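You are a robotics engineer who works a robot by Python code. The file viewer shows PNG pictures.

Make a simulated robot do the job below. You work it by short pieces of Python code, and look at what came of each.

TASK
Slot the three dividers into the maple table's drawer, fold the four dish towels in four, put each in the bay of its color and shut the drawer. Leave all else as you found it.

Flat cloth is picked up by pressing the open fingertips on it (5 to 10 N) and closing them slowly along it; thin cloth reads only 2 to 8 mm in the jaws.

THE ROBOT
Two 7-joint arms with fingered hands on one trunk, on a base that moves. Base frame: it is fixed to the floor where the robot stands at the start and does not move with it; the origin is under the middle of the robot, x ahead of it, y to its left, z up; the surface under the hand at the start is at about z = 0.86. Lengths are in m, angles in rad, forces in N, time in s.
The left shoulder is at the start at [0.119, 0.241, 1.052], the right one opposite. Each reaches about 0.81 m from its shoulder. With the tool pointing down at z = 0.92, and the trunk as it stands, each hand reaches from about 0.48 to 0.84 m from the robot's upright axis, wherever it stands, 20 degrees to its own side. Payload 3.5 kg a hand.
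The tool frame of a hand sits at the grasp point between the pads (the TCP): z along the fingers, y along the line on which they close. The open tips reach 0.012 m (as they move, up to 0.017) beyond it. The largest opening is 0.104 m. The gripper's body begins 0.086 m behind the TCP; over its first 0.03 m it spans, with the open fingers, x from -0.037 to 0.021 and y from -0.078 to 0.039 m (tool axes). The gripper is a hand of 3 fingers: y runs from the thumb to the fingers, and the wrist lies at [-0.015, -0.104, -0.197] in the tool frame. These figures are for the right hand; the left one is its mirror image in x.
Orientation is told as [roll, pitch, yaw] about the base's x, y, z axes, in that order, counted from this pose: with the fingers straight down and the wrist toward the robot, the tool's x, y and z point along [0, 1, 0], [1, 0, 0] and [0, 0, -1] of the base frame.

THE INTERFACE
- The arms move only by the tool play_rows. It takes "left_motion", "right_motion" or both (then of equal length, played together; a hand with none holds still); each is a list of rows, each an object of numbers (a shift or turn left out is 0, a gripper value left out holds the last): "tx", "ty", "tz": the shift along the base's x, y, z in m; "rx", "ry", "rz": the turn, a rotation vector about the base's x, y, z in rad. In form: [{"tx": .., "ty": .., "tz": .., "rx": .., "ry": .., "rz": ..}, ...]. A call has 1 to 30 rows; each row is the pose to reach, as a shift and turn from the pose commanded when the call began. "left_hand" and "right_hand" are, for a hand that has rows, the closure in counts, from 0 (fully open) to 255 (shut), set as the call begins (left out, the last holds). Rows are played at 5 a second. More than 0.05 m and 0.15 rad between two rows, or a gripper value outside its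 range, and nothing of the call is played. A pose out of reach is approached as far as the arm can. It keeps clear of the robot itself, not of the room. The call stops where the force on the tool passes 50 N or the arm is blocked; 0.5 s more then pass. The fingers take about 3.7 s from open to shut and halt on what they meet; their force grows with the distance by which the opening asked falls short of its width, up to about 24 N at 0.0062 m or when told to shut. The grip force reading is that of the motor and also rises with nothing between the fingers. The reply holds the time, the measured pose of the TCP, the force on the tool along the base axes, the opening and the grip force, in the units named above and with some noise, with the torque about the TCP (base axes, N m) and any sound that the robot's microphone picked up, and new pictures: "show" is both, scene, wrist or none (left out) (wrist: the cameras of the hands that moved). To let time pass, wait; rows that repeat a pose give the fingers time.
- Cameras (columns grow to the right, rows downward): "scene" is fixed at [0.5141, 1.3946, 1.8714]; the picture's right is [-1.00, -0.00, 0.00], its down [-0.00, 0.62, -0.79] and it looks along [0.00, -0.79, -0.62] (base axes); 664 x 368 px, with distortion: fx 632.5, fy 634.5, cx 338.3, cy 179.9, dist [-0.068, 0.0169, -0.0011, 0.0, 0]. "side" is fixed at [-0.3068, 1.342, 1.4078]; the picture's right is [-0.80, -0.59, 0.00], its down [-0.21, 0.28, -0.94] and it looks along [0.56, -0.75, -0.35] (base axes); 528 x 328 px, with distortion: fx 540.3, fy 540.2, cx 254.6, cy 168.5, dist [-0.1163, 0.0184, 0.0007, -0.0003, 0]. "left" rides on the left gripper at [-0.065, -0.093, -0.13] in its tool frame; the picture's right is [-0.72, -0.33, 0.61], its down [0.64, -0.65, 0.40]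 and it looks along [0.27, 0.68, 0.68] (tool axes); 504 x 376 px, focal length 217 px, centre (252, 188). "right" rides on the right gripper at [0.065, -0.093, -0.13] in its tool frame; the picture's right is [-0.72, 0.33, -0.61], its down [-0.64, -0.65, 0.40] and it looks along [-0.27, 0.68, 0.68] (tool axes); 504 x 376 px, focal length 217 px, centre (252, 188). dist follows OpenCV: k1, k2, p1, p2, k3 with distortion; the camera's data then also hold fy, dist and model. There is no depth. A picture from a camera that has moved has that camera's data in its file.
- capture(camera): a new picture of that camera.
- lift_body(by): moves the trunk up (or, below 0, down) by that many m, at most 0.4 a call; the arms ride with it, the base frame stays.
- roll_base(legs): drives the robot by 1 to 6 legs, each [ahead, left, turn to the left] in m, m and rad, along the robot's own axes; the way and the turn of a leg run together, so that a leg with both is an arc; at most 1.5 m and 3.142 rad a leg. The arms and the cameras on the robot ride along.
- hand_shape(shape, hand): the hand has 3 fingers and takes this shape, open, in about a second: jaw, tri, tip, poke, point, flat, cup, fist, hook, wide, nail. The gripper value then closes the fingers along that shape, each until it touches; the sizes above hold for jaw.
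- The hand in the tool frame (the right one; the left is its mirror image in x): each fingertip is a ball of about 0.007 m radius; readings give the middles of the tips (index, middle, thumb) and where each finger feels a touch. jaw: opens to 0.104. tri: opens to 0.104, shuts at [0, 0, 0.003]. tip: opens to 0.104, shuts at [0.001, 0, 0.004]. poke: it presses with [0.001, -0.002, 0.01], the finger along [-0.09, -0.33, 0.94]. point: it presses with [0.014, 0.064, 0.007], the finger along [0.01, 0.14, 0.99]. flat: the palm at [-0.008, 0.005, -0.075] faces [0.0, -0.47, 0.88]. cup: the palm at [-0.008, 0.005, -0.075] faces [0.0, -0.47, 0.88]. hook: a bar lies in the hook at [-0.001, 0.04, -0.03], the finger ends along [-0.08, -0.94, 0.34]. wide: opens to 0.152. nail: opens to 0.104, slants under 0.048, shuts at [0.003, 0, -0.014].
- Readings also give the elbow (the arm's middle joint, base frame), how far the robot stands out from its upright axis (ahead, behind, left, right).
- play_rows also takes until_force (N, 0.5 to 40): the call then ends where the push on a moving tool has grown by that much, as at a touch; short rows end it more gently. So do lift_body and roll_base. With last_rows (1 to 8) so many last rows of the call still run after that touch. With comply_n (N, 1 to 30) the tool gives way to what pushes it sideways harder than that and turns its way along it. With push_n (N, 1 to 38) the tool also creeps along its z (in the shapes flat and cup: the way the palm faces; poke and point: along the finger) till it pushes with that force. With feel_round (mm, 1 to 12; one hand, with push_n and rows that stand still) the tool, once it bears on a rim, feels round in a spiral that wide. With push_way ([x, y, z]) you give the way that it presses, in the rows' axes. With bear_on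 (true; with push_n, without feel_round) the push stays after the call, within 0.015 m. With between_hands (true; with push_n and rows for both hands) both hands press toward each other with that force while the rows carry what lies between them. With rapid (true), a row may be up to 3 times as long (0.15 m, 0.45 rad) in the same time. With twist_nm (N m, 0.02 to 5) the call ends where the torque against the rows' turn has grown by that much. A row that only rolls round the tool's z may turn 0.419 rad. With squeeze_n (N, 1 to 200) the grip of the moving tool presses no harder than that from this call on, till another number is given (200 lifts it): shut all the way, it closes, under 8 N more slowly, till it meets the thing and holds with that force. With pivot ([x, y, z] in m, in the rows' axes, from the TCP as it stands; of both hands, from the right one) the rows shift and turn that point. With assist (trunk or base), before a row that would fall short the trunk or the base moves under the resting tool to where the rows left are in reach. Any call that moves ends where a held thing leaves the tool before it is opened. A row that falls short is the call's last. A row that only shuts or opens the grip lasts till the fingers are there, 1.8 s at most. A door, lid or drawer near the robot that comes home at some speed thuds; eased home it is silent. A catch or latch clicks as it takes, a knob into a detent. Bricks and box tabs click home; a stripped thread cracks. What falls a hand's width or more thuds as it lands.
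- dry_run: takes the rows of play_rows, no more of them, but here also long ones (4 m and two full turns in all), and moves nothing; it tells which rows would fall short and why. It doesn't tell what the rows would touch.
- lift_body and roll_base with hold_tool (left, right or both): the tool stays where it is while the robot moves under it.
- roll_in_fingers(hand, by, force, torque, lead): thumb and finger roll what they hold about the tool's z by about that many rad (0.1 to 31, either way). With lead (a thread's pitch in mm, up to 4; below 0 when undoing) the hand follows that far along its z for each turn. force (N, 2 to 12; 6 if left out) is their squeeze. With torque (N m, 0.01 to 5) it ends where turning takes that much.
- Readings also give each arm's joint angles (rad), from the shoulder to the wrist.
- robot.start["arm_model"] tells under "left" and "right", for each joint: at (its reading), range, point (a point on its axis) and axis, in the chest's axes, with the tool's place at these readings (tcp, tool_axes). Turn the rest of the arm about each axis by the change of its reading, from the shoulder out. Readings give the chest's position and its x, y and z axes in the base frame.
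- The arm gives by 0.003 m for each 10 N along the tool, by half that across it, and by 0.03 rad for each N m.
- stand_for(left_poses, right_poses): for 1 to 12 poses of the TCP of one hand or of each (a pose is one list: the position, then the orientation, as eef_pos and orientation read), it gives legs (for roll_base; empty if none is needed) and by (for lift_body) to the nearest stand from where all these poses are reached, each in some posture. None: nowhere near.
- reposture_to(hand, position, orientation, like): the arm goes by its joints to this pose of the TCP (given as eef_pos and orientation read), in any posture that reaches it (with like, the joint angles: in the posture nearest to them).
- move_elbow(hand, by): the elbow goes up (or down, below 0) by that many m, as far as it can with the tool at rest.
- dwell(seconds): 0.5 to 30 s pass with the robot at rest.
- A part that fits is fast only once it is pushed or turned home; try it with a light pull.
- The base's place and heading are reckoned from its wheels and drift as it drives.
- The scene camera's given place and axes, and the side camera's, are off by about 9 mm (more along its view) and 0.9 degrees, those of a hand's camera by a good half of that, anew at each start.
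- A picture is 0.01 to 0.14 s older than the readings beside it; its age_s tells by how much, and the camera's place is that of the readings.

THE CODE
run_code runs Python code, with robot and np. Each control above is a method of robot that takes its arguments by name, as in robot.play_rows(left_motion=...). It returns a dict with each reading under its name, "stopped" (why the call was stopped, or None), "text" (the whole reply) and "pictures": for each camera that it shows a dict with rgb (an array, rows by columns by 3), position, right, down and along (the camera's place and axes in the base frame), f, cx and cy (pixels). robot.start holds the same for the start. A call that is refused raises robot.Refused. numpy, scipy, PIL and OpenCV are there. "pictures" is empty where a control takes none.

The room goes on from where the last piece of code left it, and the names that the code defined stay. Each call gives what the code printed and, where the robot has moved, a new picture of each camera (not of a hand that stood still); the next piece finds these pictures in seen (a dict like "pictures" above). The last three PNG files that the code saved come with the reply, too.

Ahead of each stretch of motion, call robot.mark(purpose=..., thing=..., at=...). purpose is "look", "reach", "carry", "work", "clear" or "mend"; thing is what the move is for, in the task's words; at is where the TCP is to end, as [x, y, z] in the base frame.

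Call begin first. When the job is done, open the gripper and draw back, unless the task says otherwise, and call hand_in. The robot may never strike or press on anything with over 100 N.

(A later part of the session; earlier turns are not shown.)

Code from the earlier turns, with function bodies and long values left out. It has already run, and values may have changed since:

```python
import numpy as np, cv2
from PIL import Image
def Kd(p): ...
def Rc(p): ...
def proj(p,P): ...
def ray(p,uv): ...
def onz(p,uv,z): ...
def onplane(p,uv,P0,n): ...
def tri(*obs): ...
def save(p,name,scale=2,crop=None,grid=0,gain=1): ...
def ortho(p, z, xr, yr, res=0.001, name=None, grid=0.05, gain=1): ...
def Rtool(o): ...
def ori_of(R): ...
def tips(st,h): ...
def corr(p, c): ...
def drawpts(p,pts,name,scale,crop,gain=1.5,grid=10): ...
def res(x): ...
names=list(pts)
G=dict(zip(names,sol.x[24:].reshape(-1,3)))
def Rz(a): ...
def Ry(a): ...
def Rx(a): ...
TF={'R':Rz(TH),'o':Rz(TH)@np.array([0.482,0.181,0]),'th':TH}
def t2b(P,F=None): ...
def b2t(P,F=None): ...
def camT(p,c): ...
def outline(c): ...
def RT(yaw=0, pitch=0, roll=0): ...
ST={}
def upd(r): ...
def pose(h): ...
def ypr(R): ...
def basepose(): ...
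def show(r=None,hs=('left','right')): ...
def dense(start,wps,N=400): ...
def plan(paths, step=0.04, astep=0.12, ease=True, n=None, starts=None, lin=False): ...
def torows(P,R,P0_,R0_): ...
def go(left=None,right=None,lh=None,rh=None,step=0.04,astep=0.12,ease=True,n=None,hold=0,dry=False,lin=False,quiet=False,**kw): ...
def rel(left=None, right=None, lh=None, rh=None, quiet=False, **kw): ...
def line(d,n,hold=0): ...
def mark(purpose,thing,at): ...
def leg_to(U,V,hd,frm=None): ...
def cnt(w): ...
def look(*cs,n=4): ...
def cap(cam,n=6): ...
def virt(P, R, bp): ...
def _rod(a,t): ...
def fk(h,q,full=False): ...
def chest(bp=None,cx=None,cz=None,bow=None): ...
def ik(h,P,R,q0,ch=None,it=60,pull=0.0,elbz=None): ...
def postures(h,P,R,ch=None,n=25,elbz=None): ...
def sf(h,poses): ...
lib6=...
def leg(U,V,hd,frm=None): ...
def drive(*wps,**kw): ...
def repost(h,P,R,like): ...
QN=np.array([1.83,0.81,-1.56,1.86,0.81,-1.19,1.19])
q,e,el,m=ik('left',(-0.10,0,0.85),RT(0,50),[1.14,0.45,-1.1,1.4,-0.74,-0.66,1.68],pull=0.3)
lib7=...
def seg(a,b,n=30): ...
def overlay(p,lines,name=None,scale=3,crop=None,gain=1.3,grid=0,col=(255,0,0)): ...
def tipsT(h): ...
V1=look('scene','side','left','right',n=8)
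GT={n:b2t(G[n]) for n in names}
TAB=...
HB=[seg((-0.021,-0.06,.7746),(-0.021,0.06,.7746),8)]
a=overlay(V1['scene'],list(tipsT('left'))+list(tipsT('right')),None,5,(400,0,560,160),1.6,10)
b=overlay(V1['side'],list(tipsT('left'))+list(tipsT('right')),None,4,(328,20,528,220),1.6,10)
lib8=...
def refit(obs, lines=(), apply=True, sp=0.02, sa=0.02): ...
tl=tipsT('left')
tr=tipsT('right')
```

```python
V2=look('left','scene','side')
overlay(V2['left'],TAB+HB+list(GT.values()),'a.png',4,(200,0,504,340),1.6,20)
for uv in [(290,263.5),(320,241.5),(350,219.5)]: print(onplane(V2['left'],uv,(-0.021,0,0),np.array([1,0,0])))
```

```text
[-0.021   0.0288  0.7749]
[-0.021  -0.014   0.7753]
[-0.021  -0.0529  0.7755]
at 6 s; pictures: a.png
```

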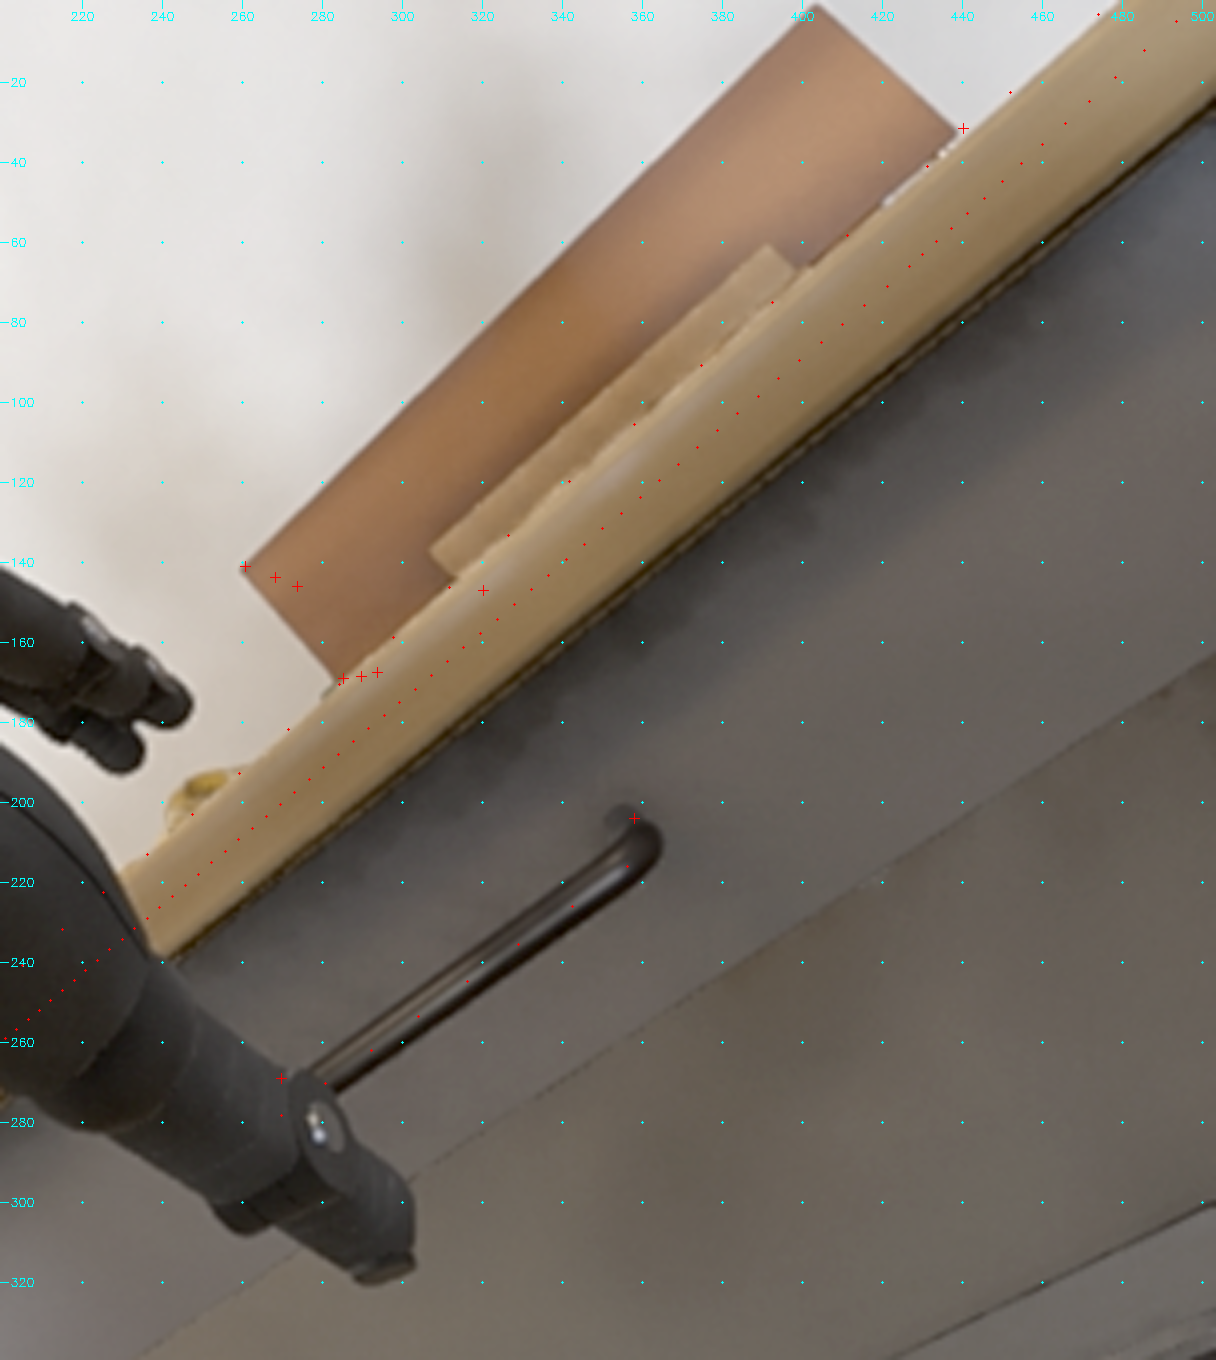

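```python
mark('reach','drawer handle',(-0.018,0,0.7725))
go(left=[((-0.075,0,0.808),RT(0,52)),((-0.05,0,0.795),None),((-0.018,0,0.7725),None)],lh=cnt(0.036),n=12)
print(ST['left_fingertips'])
if not ST['last']['stopped']:
    rel(left=[(0,0,0)]*2,lh=255)
    print(ST['left_fingertips'])
```

```text
t=8.6 stopped=None base [-0.815 -0.197 -0.041] chest z 1.0568
  left [-0.0181  0.0006  0.7728] [-0.1 52.2 -0.3] F [-0.  -0.9 -0.6] w 0.0342 gf 0.1 elb [-0.49  0.13  0.85] q [1.02, 0.38, -0.85, 1.15, -0.91, -0.51, 1.68]
  | left_touch: [-, [0.0113, 0.0551, -0.0233], -]
  | left joints allow a turn about the tool's z of: [2.269, -2.269]
[[-0.0058, 0.0258, 0.0041], [0.0101, 0.0247, 0.0038], [0.0001, -0.0265, 0.0031]]
t=10.6 stopped=None base [-0.815 -0.197 -0.041] chest z 1.0566
  left [-0.0173  0.001   0.7689] [ 0.2 51.8 -0.4] F [ 3.6 -0.6 -0.5] w 0.0013 gf 23.8 elb [-0.49  0.13  0.85] q [1.02, 0.37, -0.85, 1.14, -0.9, -0.51, 1.68]
  | left_touch: [[-0.0081, 0.0055, -0.0046], [0.0117, 0.0041, -0.0036], [-0.0016, -0.0042, -0.0062]]
  | left joints allow a turn about the tool's z of: [2.269, -2.269]
[[-0.0075, 0.0057, 0.004], [0.0105, 0.0047, 0.0029], [-0.0013, -0.0063, 0.002]]
at 11 s; pictures: scene, left, side
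```

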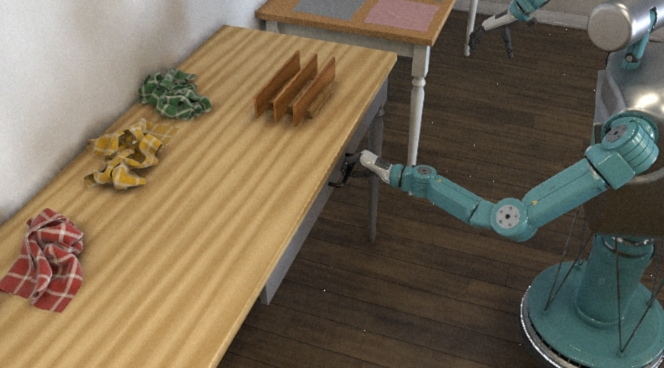

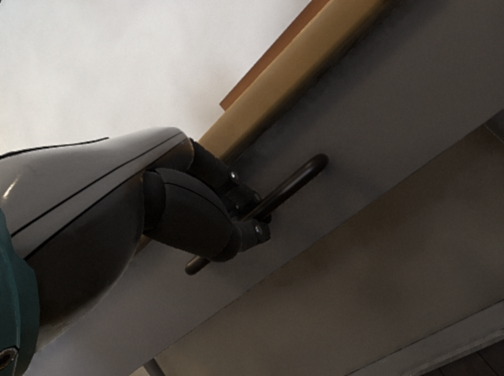

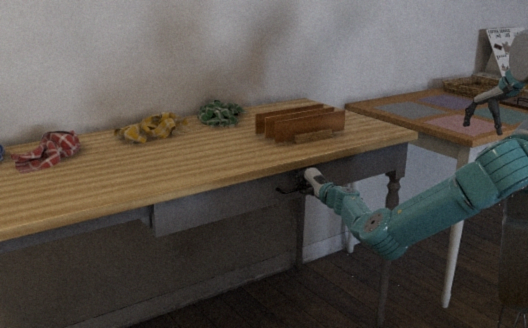

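```python
P,R=pose('left')
r=go(left=[((-0.38,0.0,P[2]),R)],dry=True)
mark('work','drawer',(-0.27,0,0.77))
s=np.array([0.004,0.014,0.03,0.05,0.07,0.09,0.11,0.13,0.15,0.17,0.19,0.21,0.228,0.242,0.25])
rel(left=[(-x,0,0) for x in s],comply_n=8)
```

```text
11 rows: every row is in reach
left fingertips at the last pose, as now bent (base frame): [[0.164, 0.126, 0.774], [0.168, 0.144, 0.774], [0.159, 0.134, 0.767]]
t=14.0 stopped=None base [-0.815 -0.197 -0.041] chest z 1.0567
  left [-0.2668  0.0003  0.7689] [ 0.3 51.9 -0.6] F [ 3.9 -0.  -2.8] w 0.0006 gf 24.6 elb [-0.66  0.23  0.82] q [0.34, 0.75, -0.78, 2.17, -0.96, -0.95, 1.5]
  | left_touch: [[-0.0086, 0.006, -0.0048], [0.0101, 0.0048, -0.0037], [-0.0015, -0.0041, -0.0062]]
  | left joints allow a turn about the tool's z of: [5.236, -1.745]
at 14 s; pictures: scene, left, side
```

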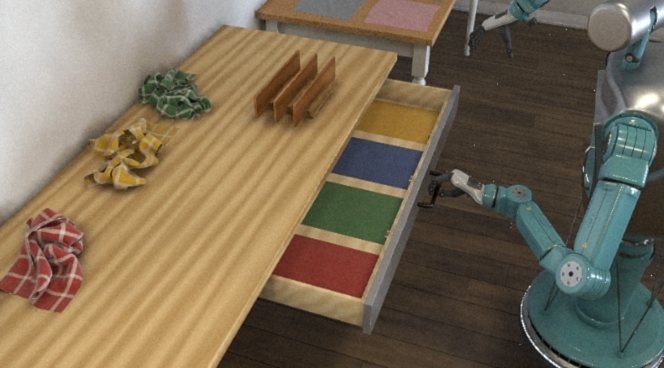

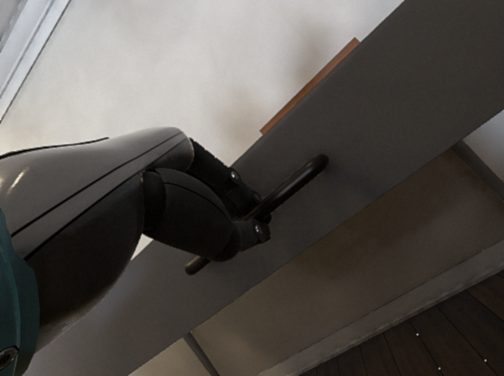

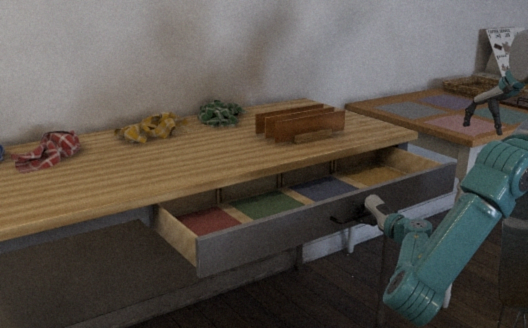

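```python
mark('work','drawer',(-0.38,0,0.77))
rel(left=line((-0.115,0,0),20),until_force=6)
V3=look('scene','side',n=8)
save(V3['scene'],'a.png',5,(250,60,520,368),10,1.3)
save(V3['side'],'b.png',5,(140,120,500,310),10,1.9)
```

```text
t=19.2 stopped=stopped in row 20 (left hand): the force on the tool changed by as much as was asked; the commanded pose now lies on the row's line, as far along as the tool got base [-0.815 -0.197 -0.041] chest z 1.0565
  left [-0.3723  0.0002  0.7686] [ 0.3 51.9 -0.6] F [ 4.4 -2.1 -2.3] w 0.0004 gf 24.1 elb [-0.73  0.26  0.84] q [0.03, 0.86, -0.83, 2.4, -1.24, -1.08, 1.58]
  | left_touch: [[-0.0076, 0.0063, -0.0062], [0.0097, 0.0024, -0.0045], [-0.0006, -0.0043, -0.0063]]
  | left joints allow a turn about the tool's z of: [1.396, -1.571]
  | stopped in row 20 (left hand): the force on the tool changed by as much as was asked; the commanded pose now lies on the row's line, as far along as the tool got
at 19 s; pictures: scene, left, side, a.png, b.png
```

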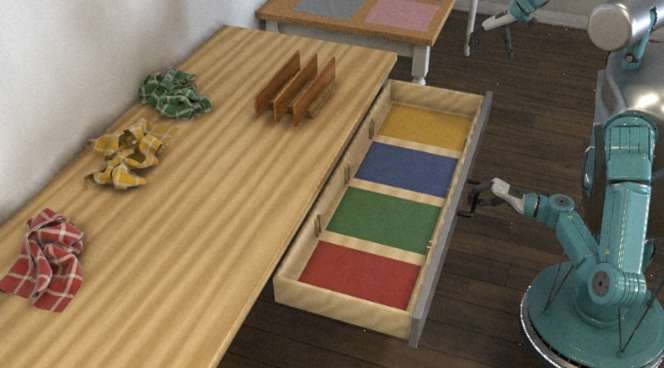

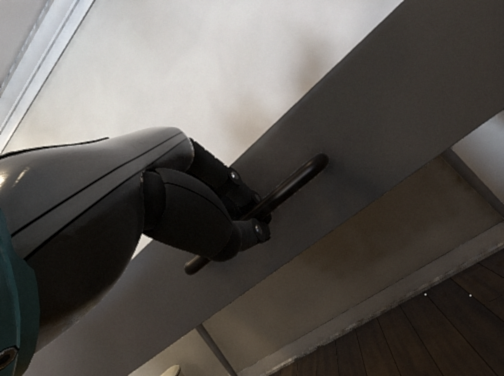

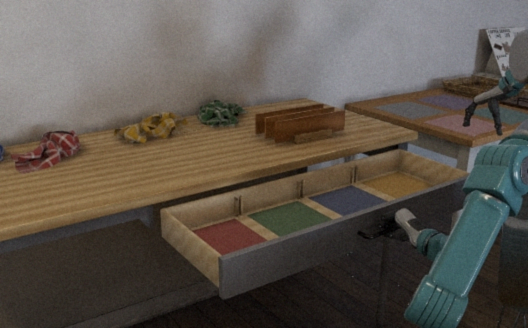

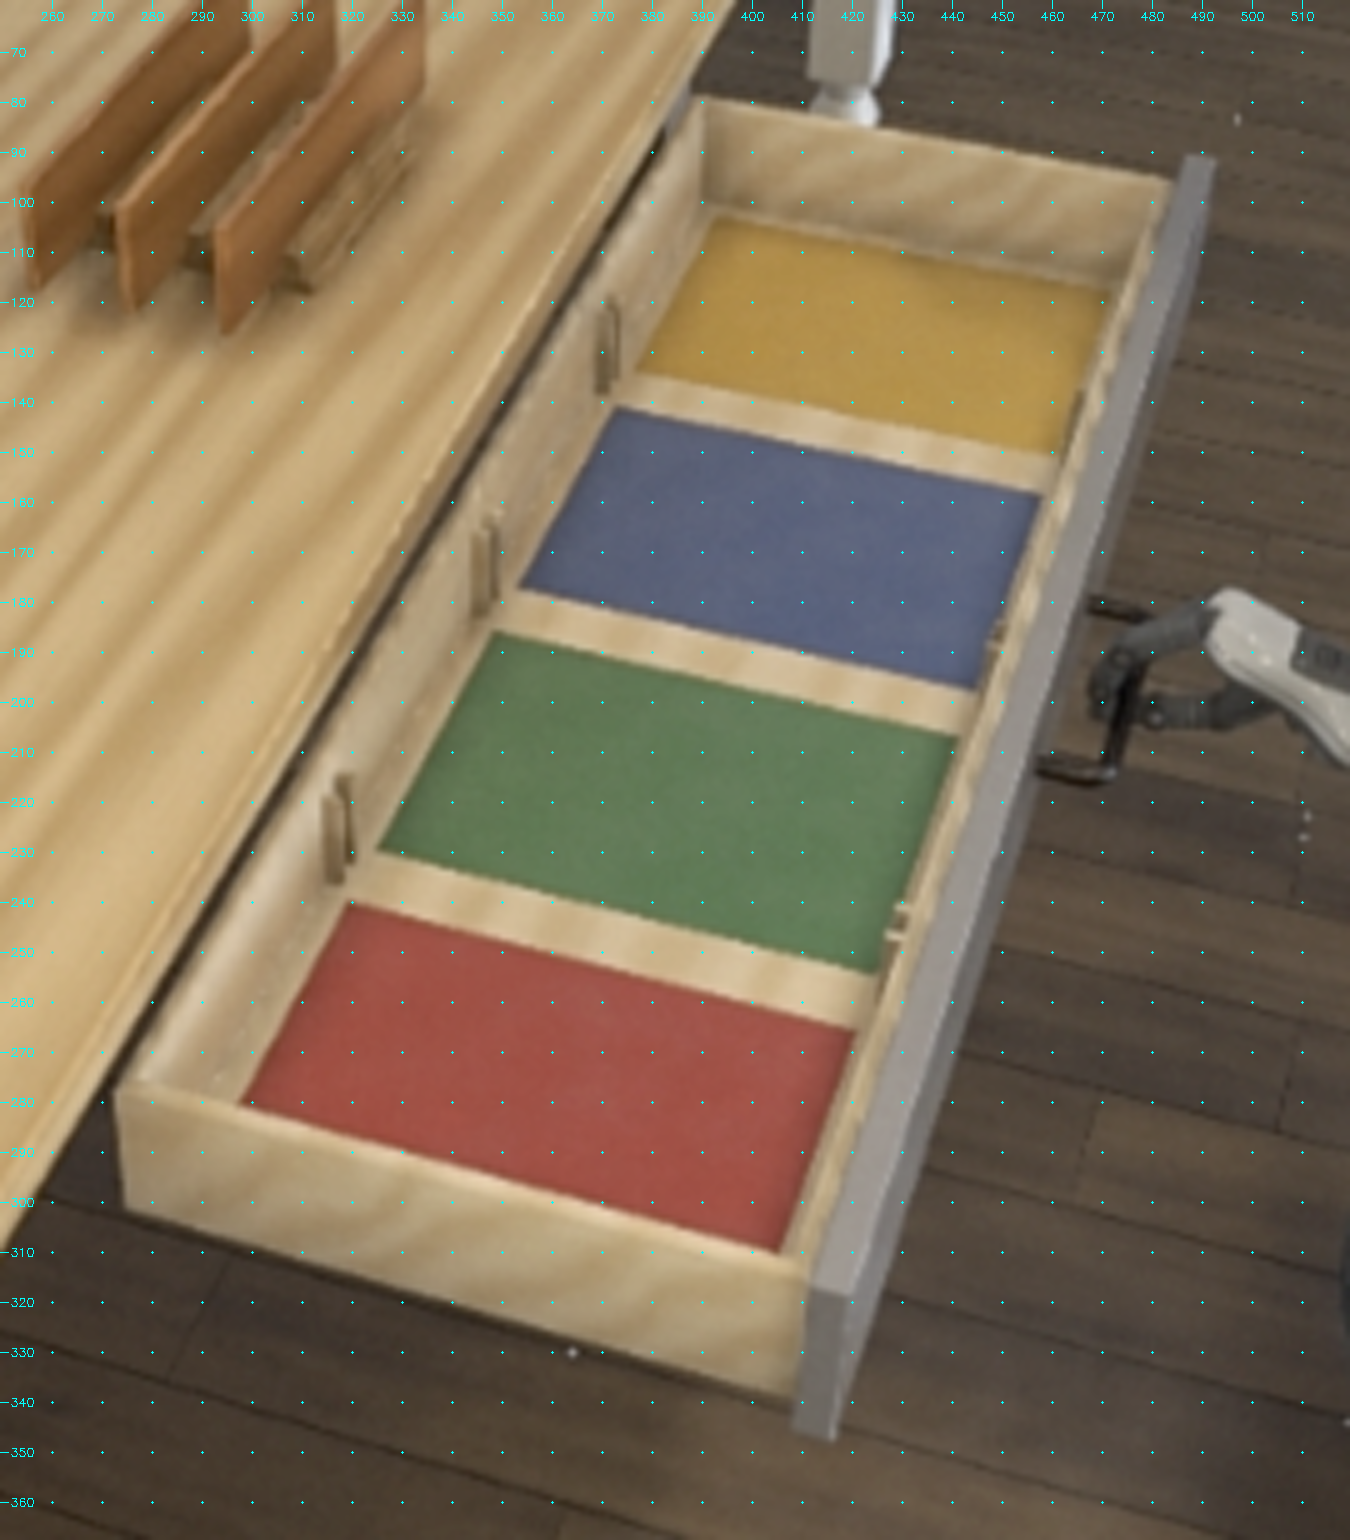

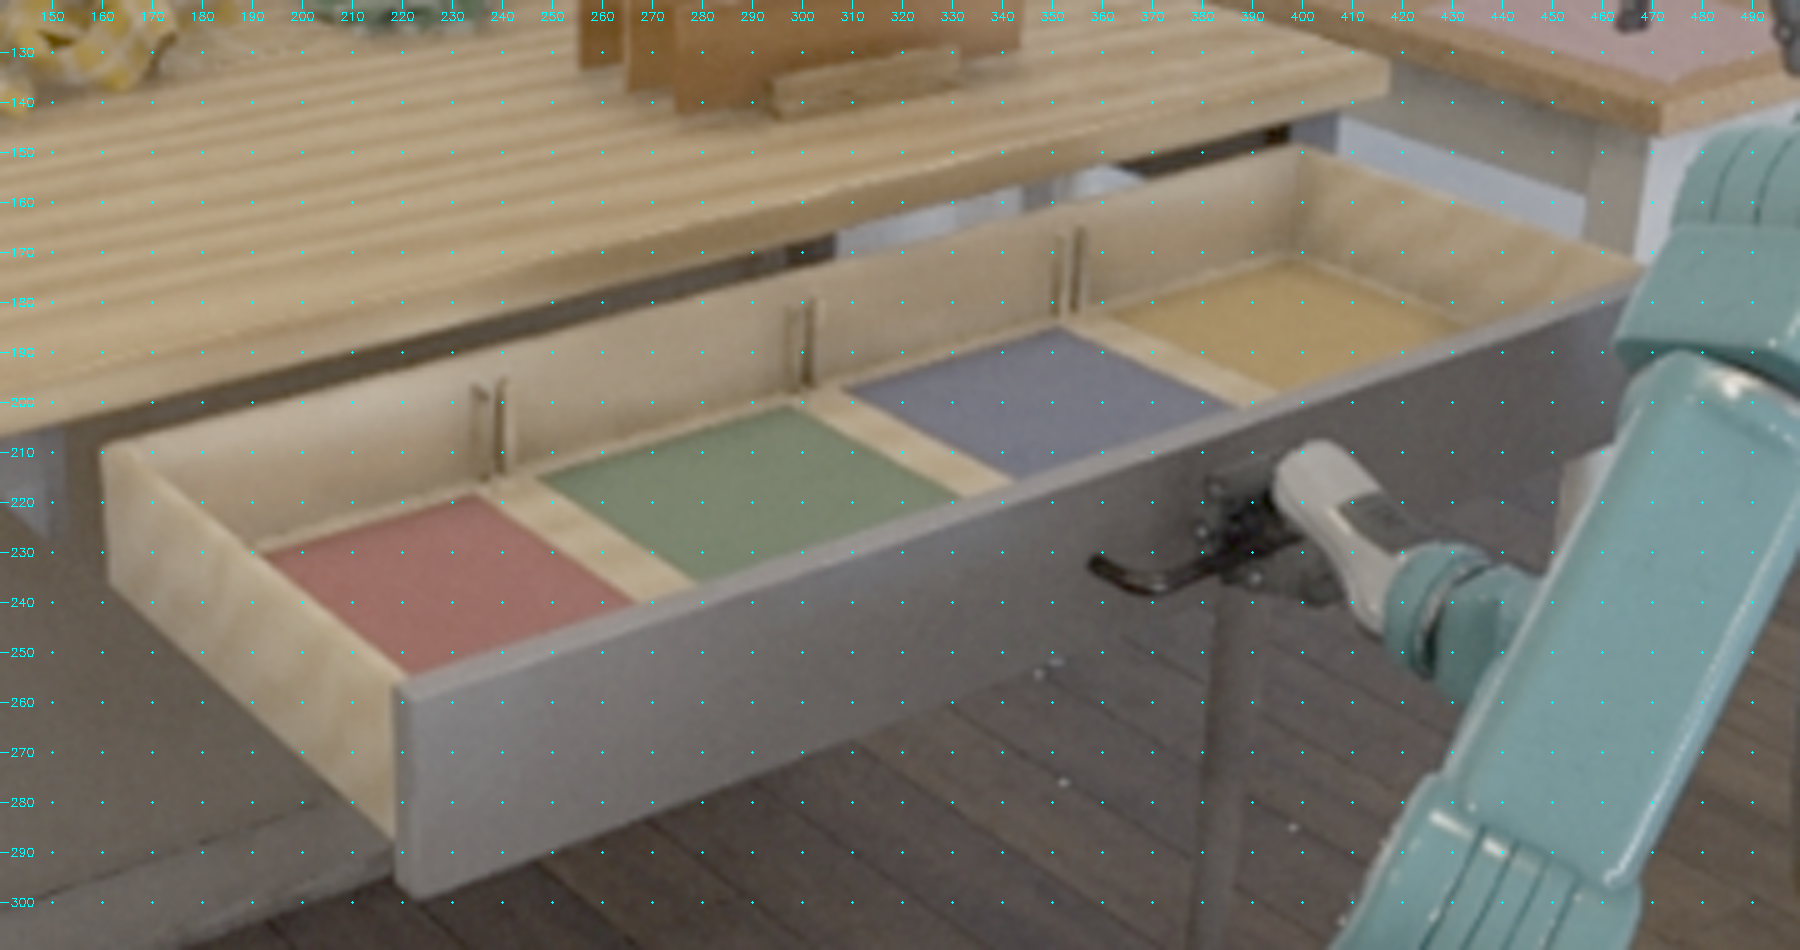

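```python
sc,sd=V3['scene'],V3['side']
for n,a,b in [('red br',(319,240.5),(234,218.3)),('green bl',(325,229.3),(246.5,215)),('green br',(348.5,185.5),(297,200.3)),('blue bl',(353,177),(307,197.3)),('blue br',(373,140.7),(352,184.7)),('yel bl',(376.5,134),(360.5,182.3)),('yel br',(392.5,102.7),(397.5,172)),
 ('box',(272,278.5),(160,209.5)),('panel o',(419.5,318.5),(222.5,259.5)),('panel i',(411.5,316.5),(218,256.3)),('ribAl',(315.7,218),(235.5,197)),('ribAr',(318.5,213.5),(240.5,195.5)),('inner br top',(390.3,80.5),(399.7,150)),('hl',(457.5,212.5),(358.5,232.3))]:
    print(n,*tri((sc,a),(sd,b)))
mark('clear','drawer handle',(-0.42,0.02,0.81))
rel(left=[(0,0,0)]*2,lh=cnt(0.034))
```

```text
red br [-0.0296  0.2486  0.7368] [0.1, 0.1]
green bl [-0.0293  0.2053  0.7362] [0.1, 0.1]
green br [-0.0293  0.0193  0.7371] [0.2, 0.2]
blue bl [-0.0291 -0.0204  0.7374] [0.1, 0.1]
blue br [-0.0294 -0.2117  0.7356] [0.2, 0.2]
yel bl [-0.0287 -0.2513  0.7347] [0.4, 0.3]
yel br [-0.0254 -0.4406  0.7328] [0.4, 0.4]
box [-0.0009  0.4615  0.8074] [0.3, 0.3]
panel o [-0.3409  0.4714  0.8223] [0.3, 0.3]
panel i [-0.324   0.4725  0.8226] [0.2, 0.2]
ribAl [-0.0158  0.2333  0.7953] [0.3, 0.3]
ribAr [-0.017   0.217   0.7966] [0.4, 0.3]
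inner br top [-0.0097 -0.4583  0.8064] [0.1, 0.1]
hl [-0.3438  0.0678  0.7732] [0.0, 0.1]
t=21.4 stopped=None base [-0.815 -0.197 -0.041] chest z 1.0566
  left [-0.3722  0.0002  0.7684] [ 0.  52.  -0.3] F [ 0.6 -1.1 -0.9] w 0.0323 gf 0.2 elb [-0.73  0.26  0.84] q [0.03, 0.86, -0.83, 2.39, -1.24, -1.08, 1.58]
  | left joints allow a turn about the tool's z of: [1.396, -1.571]
at 21 s; pictures: scene, left, side
```

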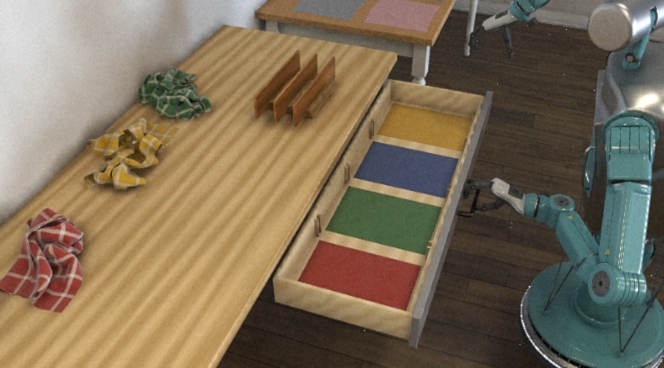

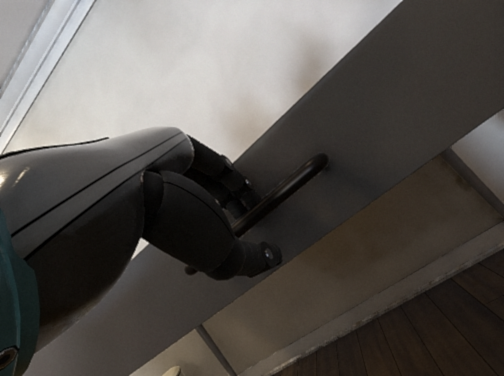

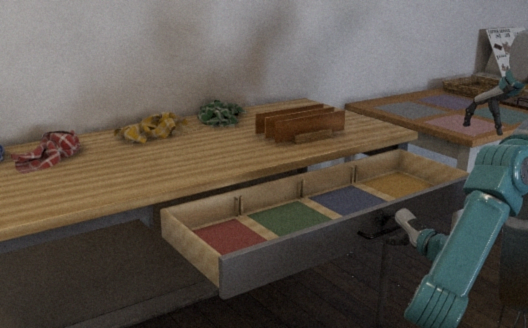

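```python
w=[((-0.398,0.005,0.79),RT(0,50)),((-0.41,0.025,0.87),RT(-15,40)),((-0.32,0.055,0.99),RT(-65,15))]
r=go(left=w,dry=True)
bp=(-0.61,0.0,25); ch=chest(bp)
for P,R in [((0.138,-0.167,0.925),RT(-1.6,0)),((0.258,-0.17,0.925),RT(-1.6,0)),((0.258,-0.17,1.03),RT(-1.6,0)),((-0.16,-0.228,0.79),RT(90)),((-0.16,0.0,0.79),RT(90)),((-0.16,0.228,0.79),RT(90))]:
    q,e,el,m=ik('right',P,R,QN,ch,100,0.3,1.05); print(P,q.round(2),round(e,4),el.round(2),round(m,2))
```

```text
13 rows: left hand would fall short: row 2, 3, 4, 5, 6, 7, 8, 9, 10, 11, 12, 13 (row 2: joint 4 at its end (1 is at the shoulder); short by 0.029 m and 0.07 rad; another posture of the arm reaches the last pose; with assist the robot looks for a place from which the rows are in reach)
left fingertips at the last pose, as now bent (base frame): [[0.231, 0.144, 0.996], [0.248, 0.146, 0.996], [0.232, 0.191, 0.985]]
(0.138, -0.167, 0.925) [ 1.79  1.21 -1.25  1.62  1.08 -1.4   0.85] 0.0 [-0.17 -0.36  1.05] 0.61
(0.258, -0.17, 0.925) [ 1.8   0.78 -1.05  0.76  0.95 -1.26  0.37] 0.0 [-0.11 -0.25  1.05] 0.72
(0.258, -0.17, 1.03) [ 2.09  0.51 -0.63  0.23  0.51 -1.34  0.07] 0.0002 [-0.11 -0.18  1.14] 0.2
(-0.16, -0.228, 0.79) [ 1.76  2.02 -1.75  2.21  2.05 -1.01 -1.18] 0.0 [-0.38 -0.47  1.06] 0.3
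(-0.16, 0.0, 0.79) [ 1.74  1.29 -1.71  2.37  1.4  -0.78 -0.06] 0.0001 [-0.18 -0.38  1.03] 0.14
(-0.16, 0.228, 0.79) [ 1.84  0.46 -1.77  1.86  1.27 -0.76  0.39] 0.0 [-0.1  -0.15  1.04] 0.66
at 21 s; pictures: scene, side
```

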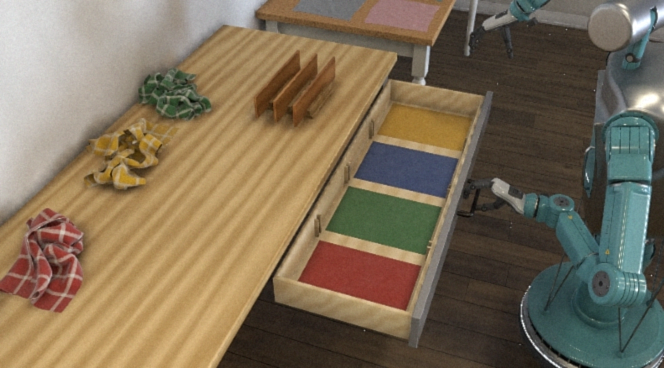

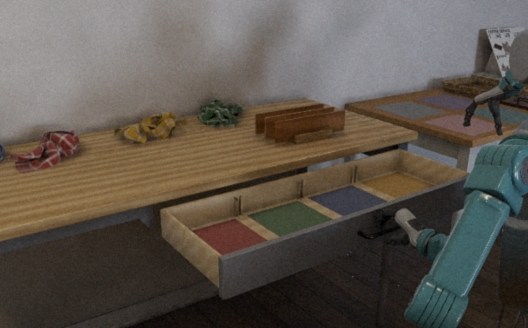

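```python
w=[((-0.398,0.005,0.779),RT(-3,52)),((-0.405,0.02,0.80),RT(-28,48)),((-0.385,0.04,0.88),RT(-55,35)),((-0.32,0.055,0.99),RT(-65,15))]
r=go(left=w,dry=True)
if 'every row' in r['text']:
    mark('clear','drawer handle',w[-1][0])
    go(left=w)
    Pr=(-0.815+0.56,-0.197-0.33,1.02)
    q,e,el,m=ik('right',Pr,RT(-25,0),QN,None,100,0.3,1.08); print(q,e,el,m)
    mark('reach','divider',(0.138,-0.167,0.93))
    repost('right',Pr,RT(-25,0),q)
```

```text
13 rows: left hand would fall short: row 3, 4 (row 3: joint 4 at its end (1 is at the shoulder); short by 0.008 m and 0.122 rad; another posture of the arm reaches the last pose; with assist the robot looks for a place from which the rows are in reach)
left fingertips at the last pose, as now bent (base frame): [[0.231, 0.144, 0.996], [0.248, 0.146, 0.996], [0.232, 0.191, 0.985]]
at 21 s; pictures: scene, side
```

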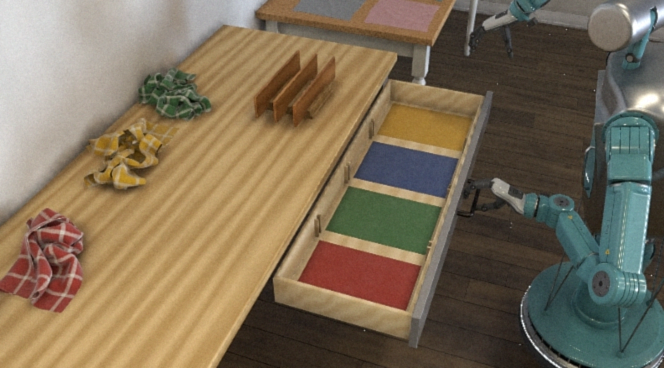

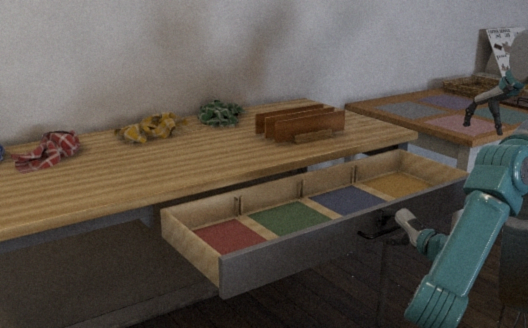

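```python
w=[((-0.396,0.004,0.778),RT(-3,57)),((-0.402,0.025,0.783),RT(-30,56)),((-0.39,0.055,0.86),RT(-58,42)),((-0.32,0.06,0.99),RT(-65,15))]
r=go(left=w,dry=True)
if 'every row' in r['text']:
    mark('clear','drawer handle',w[-1][0])
    go(left=w)
    Pr=(-0.815+0.56,-0.197-0.33,1.02)
    q,e,el,m=ik('right',Pr,RT(-25,0),QN,None,100,0.3,1.08); print(q,e,el,m)
    mark('reach','divider',(0.138,-0.167,0.93))
    repost('right',Pr,RT(-25,0),q)
```

```text
15 rows: every row is in reach
left fingertips at the last pose, as now bent (base frame): [[0.233, 0.149, 0.996], [0.25, 0.151, 0.996], [0.234, 0.196, 0.985]]
t=26.1 stopped=None base [-0.815 -0.197 -0.041] chest z 1.0568
  left [-0.3213  0.0595  0.9946] [-64.9  14.9   0. ] F [-0.6  0.4 -0.5] w 0.0323 gf 0.0 elb [-0.62  0.33  1.13] q [-0.32, 1.85, 0.81, 1.93, -0.72, 0.92, 2.4]
  | left joints allow a turn about the tool's z of: [5.76, -0.349]
[ 2.0596  1.0353 -1.2617  1.9005  1.1994 -1.7917  1.1634] 5.489227748742547e-05 [-0.5263 -0.6828  1.0965] 0.21540424165811678
t=31.1 stopped=None base [-0.815 -0.197 -0.041] chest z 1.056
  right [-0.2548 -0.5265  1.0202] [-25.  -0.   0.] F [ 0.5 -0.7 -0.4] w 0.1037 gf 0.1 elb [-0.52 -0.68  1.09] q [2.01, 1.02, -1.2, 1.9, 1.18, -1.82, 1.15]
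at 31 s; pictures: scene, right, left, side
```

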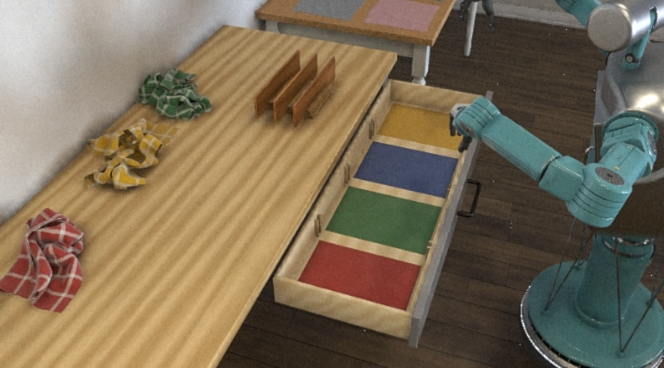

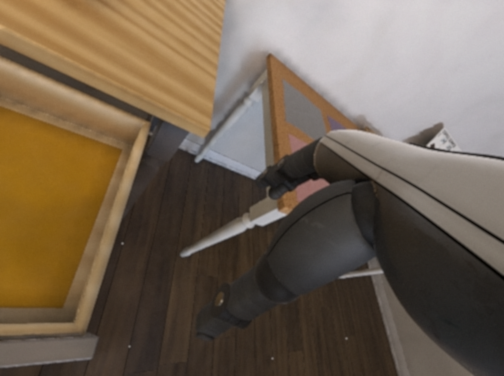

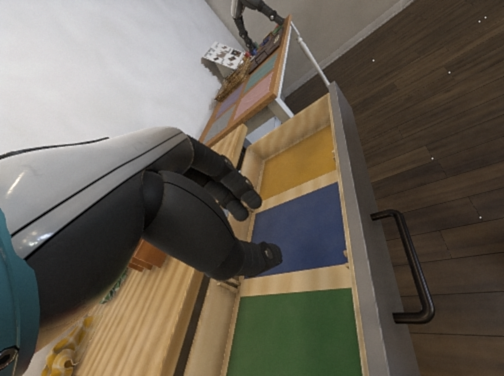

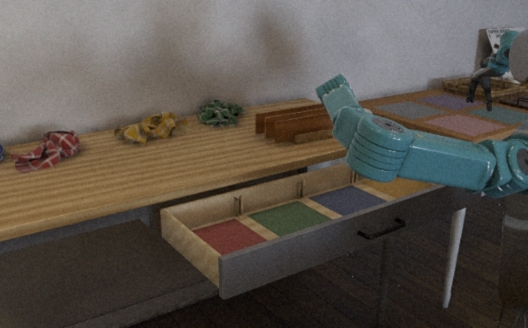

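```python
V4=look('left','right',n=4)
mark('reach','divider',(0.138,-0.167,0.93))
drive((-0.615,0.0,25))
V5=look('left','right','scene',n=5)
def drawer_lines(d=0.0):
    L=[]
    for V in (0.2275,0,-0.2275):
        for s in (-1,1):
            L.append(seg((-0.0295+d,V+s*0.02,0.7365),(-0.2955+d,V+s*0.02,0.7365),8))
    L.append(seg((-0.3409+d,0.472,0.8225),(-0.3409+d,-0.472,0.8225),30))
    return L
overlay(V5['right'],TAB+list(GT.values())+drawer_lines(),'a.png',3,None,1.2,20)
overlay(V5['left'],TAB+list(GT.values())+drawer_lines(),'b.png',3,None,1.2,20)
```

```text
t=33.3 stopped=None base [-0.63   0.005 25.112] chest z 1.056
  left [-0.2896  0.4434  0.9939] [-39.7  15.    0. ] F [-0.5  0.7  1.1] w 0.0323 gf 0.1 elb [-0.68  0.56  1.12] q [-0.32, 1.85, 0.81, 1.94, -0.72, 0.92, 2.4]
  right [ 0.0199 -0.0596  1.0198] [ 0.3 -0.1 -0. ] F [ 0.4 -0.9  0.6] w 0.1037 gf 0.1 elb [-0.16 -0.31  1.09] q [2.01, 1.03, -1.2, 1.9, 1.18, -1.82, 1.15]
at 33 s; pictures: scene, right, left, side, a.png, b.png
```

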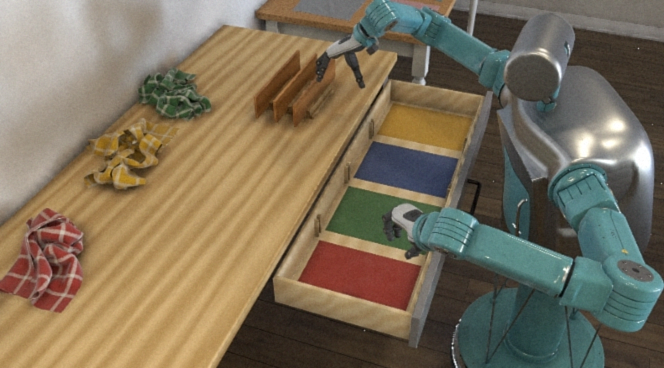

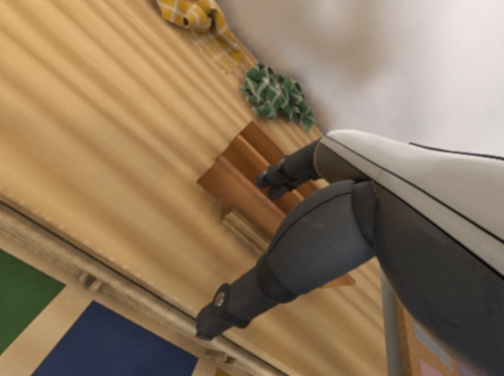

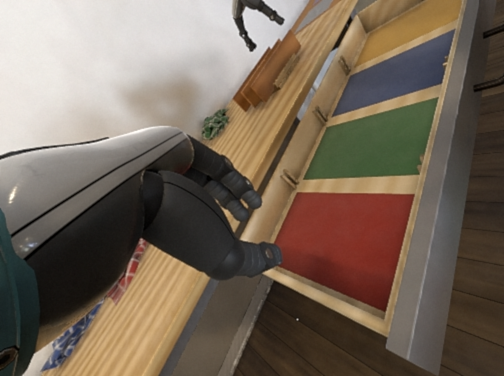

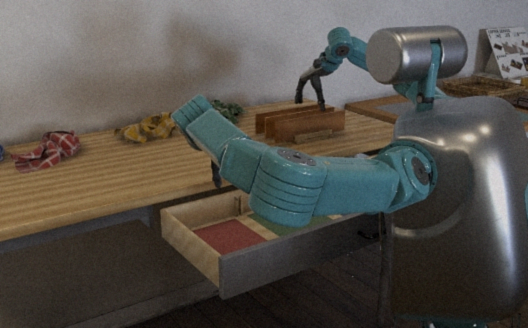

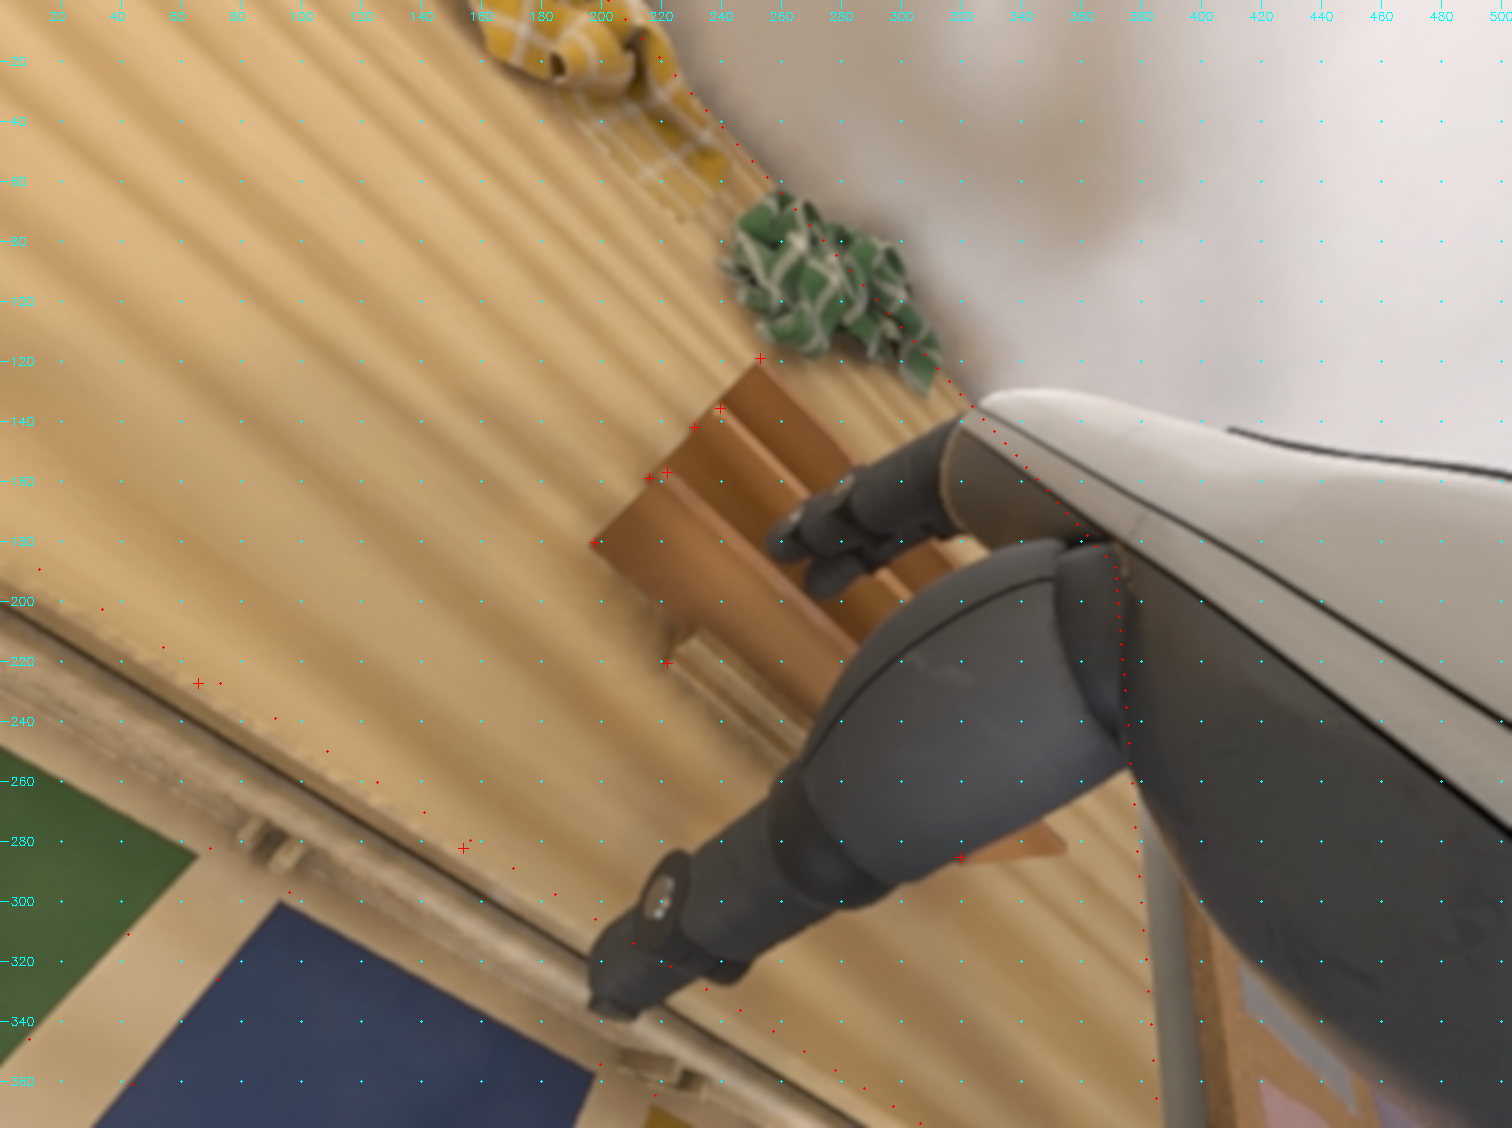

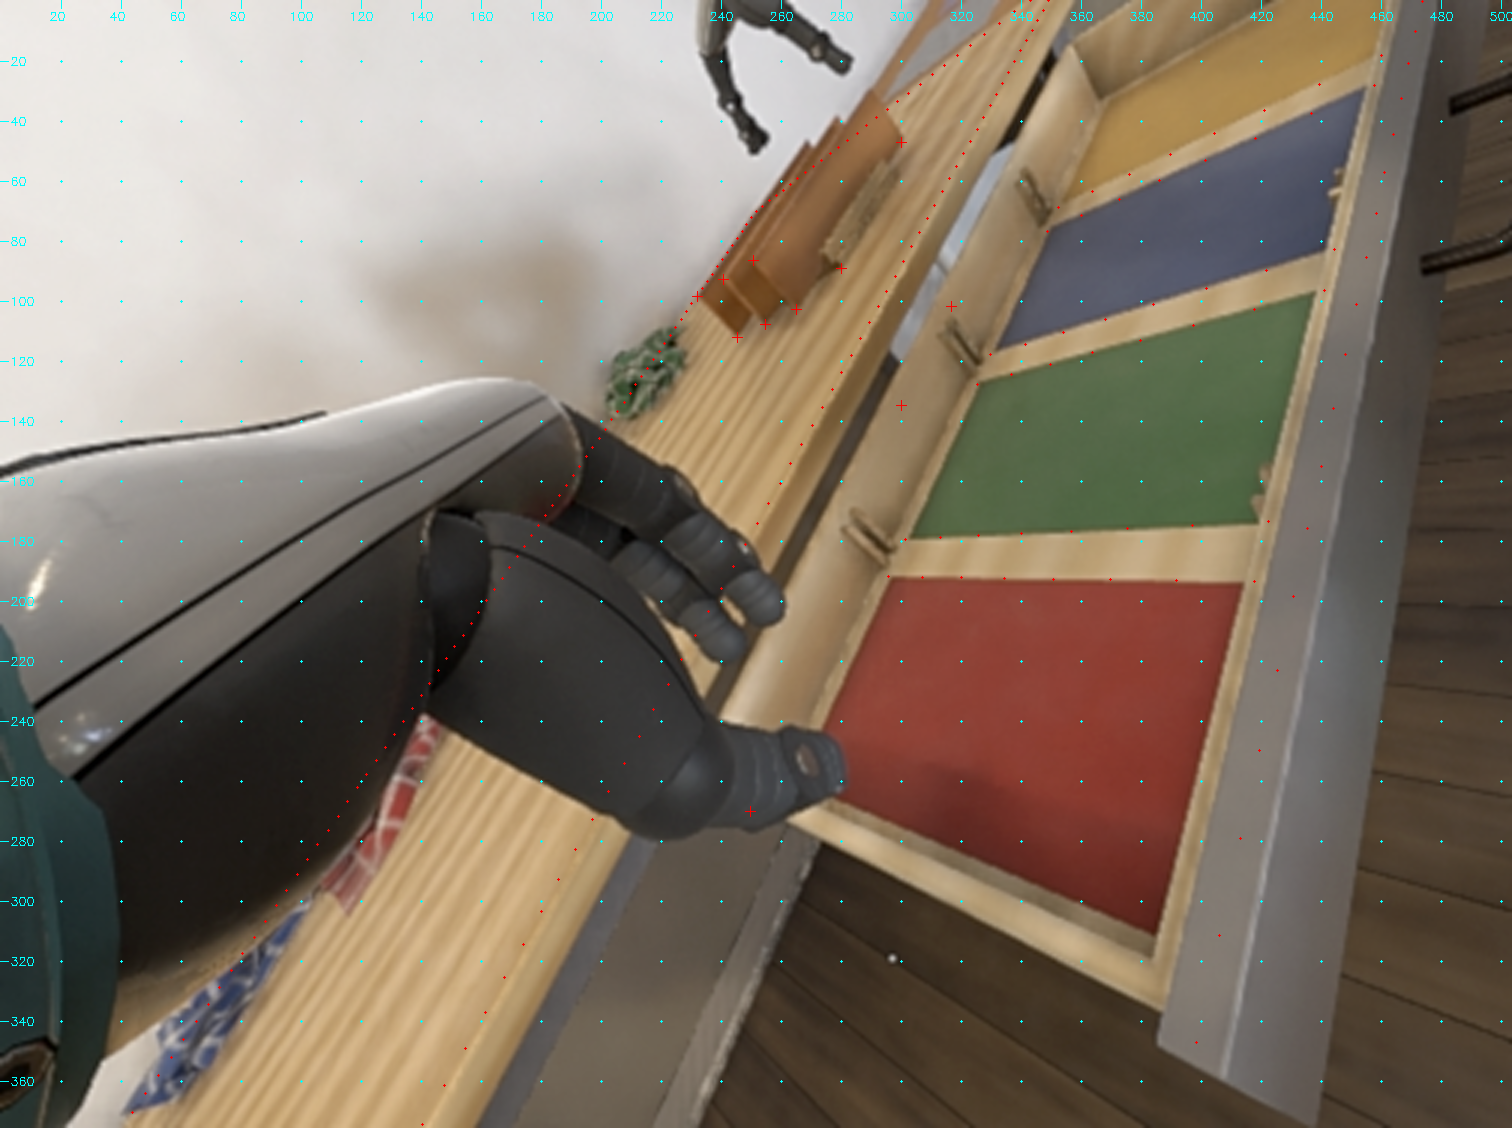

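```python
a=save(V5['right'],None,5,(50,250,250,376),10,1.3); b=save(V5['right'],None,5,(180,110,380,300),10,1.3)
Image.fromarray(np.vstack([a,b])).save('a.png')
save(V5['left'],'b.png',6,(225,20,480,210),10,1.3)
a=save(V4['left'],None,5,(220,70,400,340),10,1.3); b=save(V4['right'],None,5,(50,90,230,360),10,1.3)
Image.fromarray(np.hstack([a,b])).save('c.png')
```

```text
at 33 s; pictures: a.png, b.png, c.png
```

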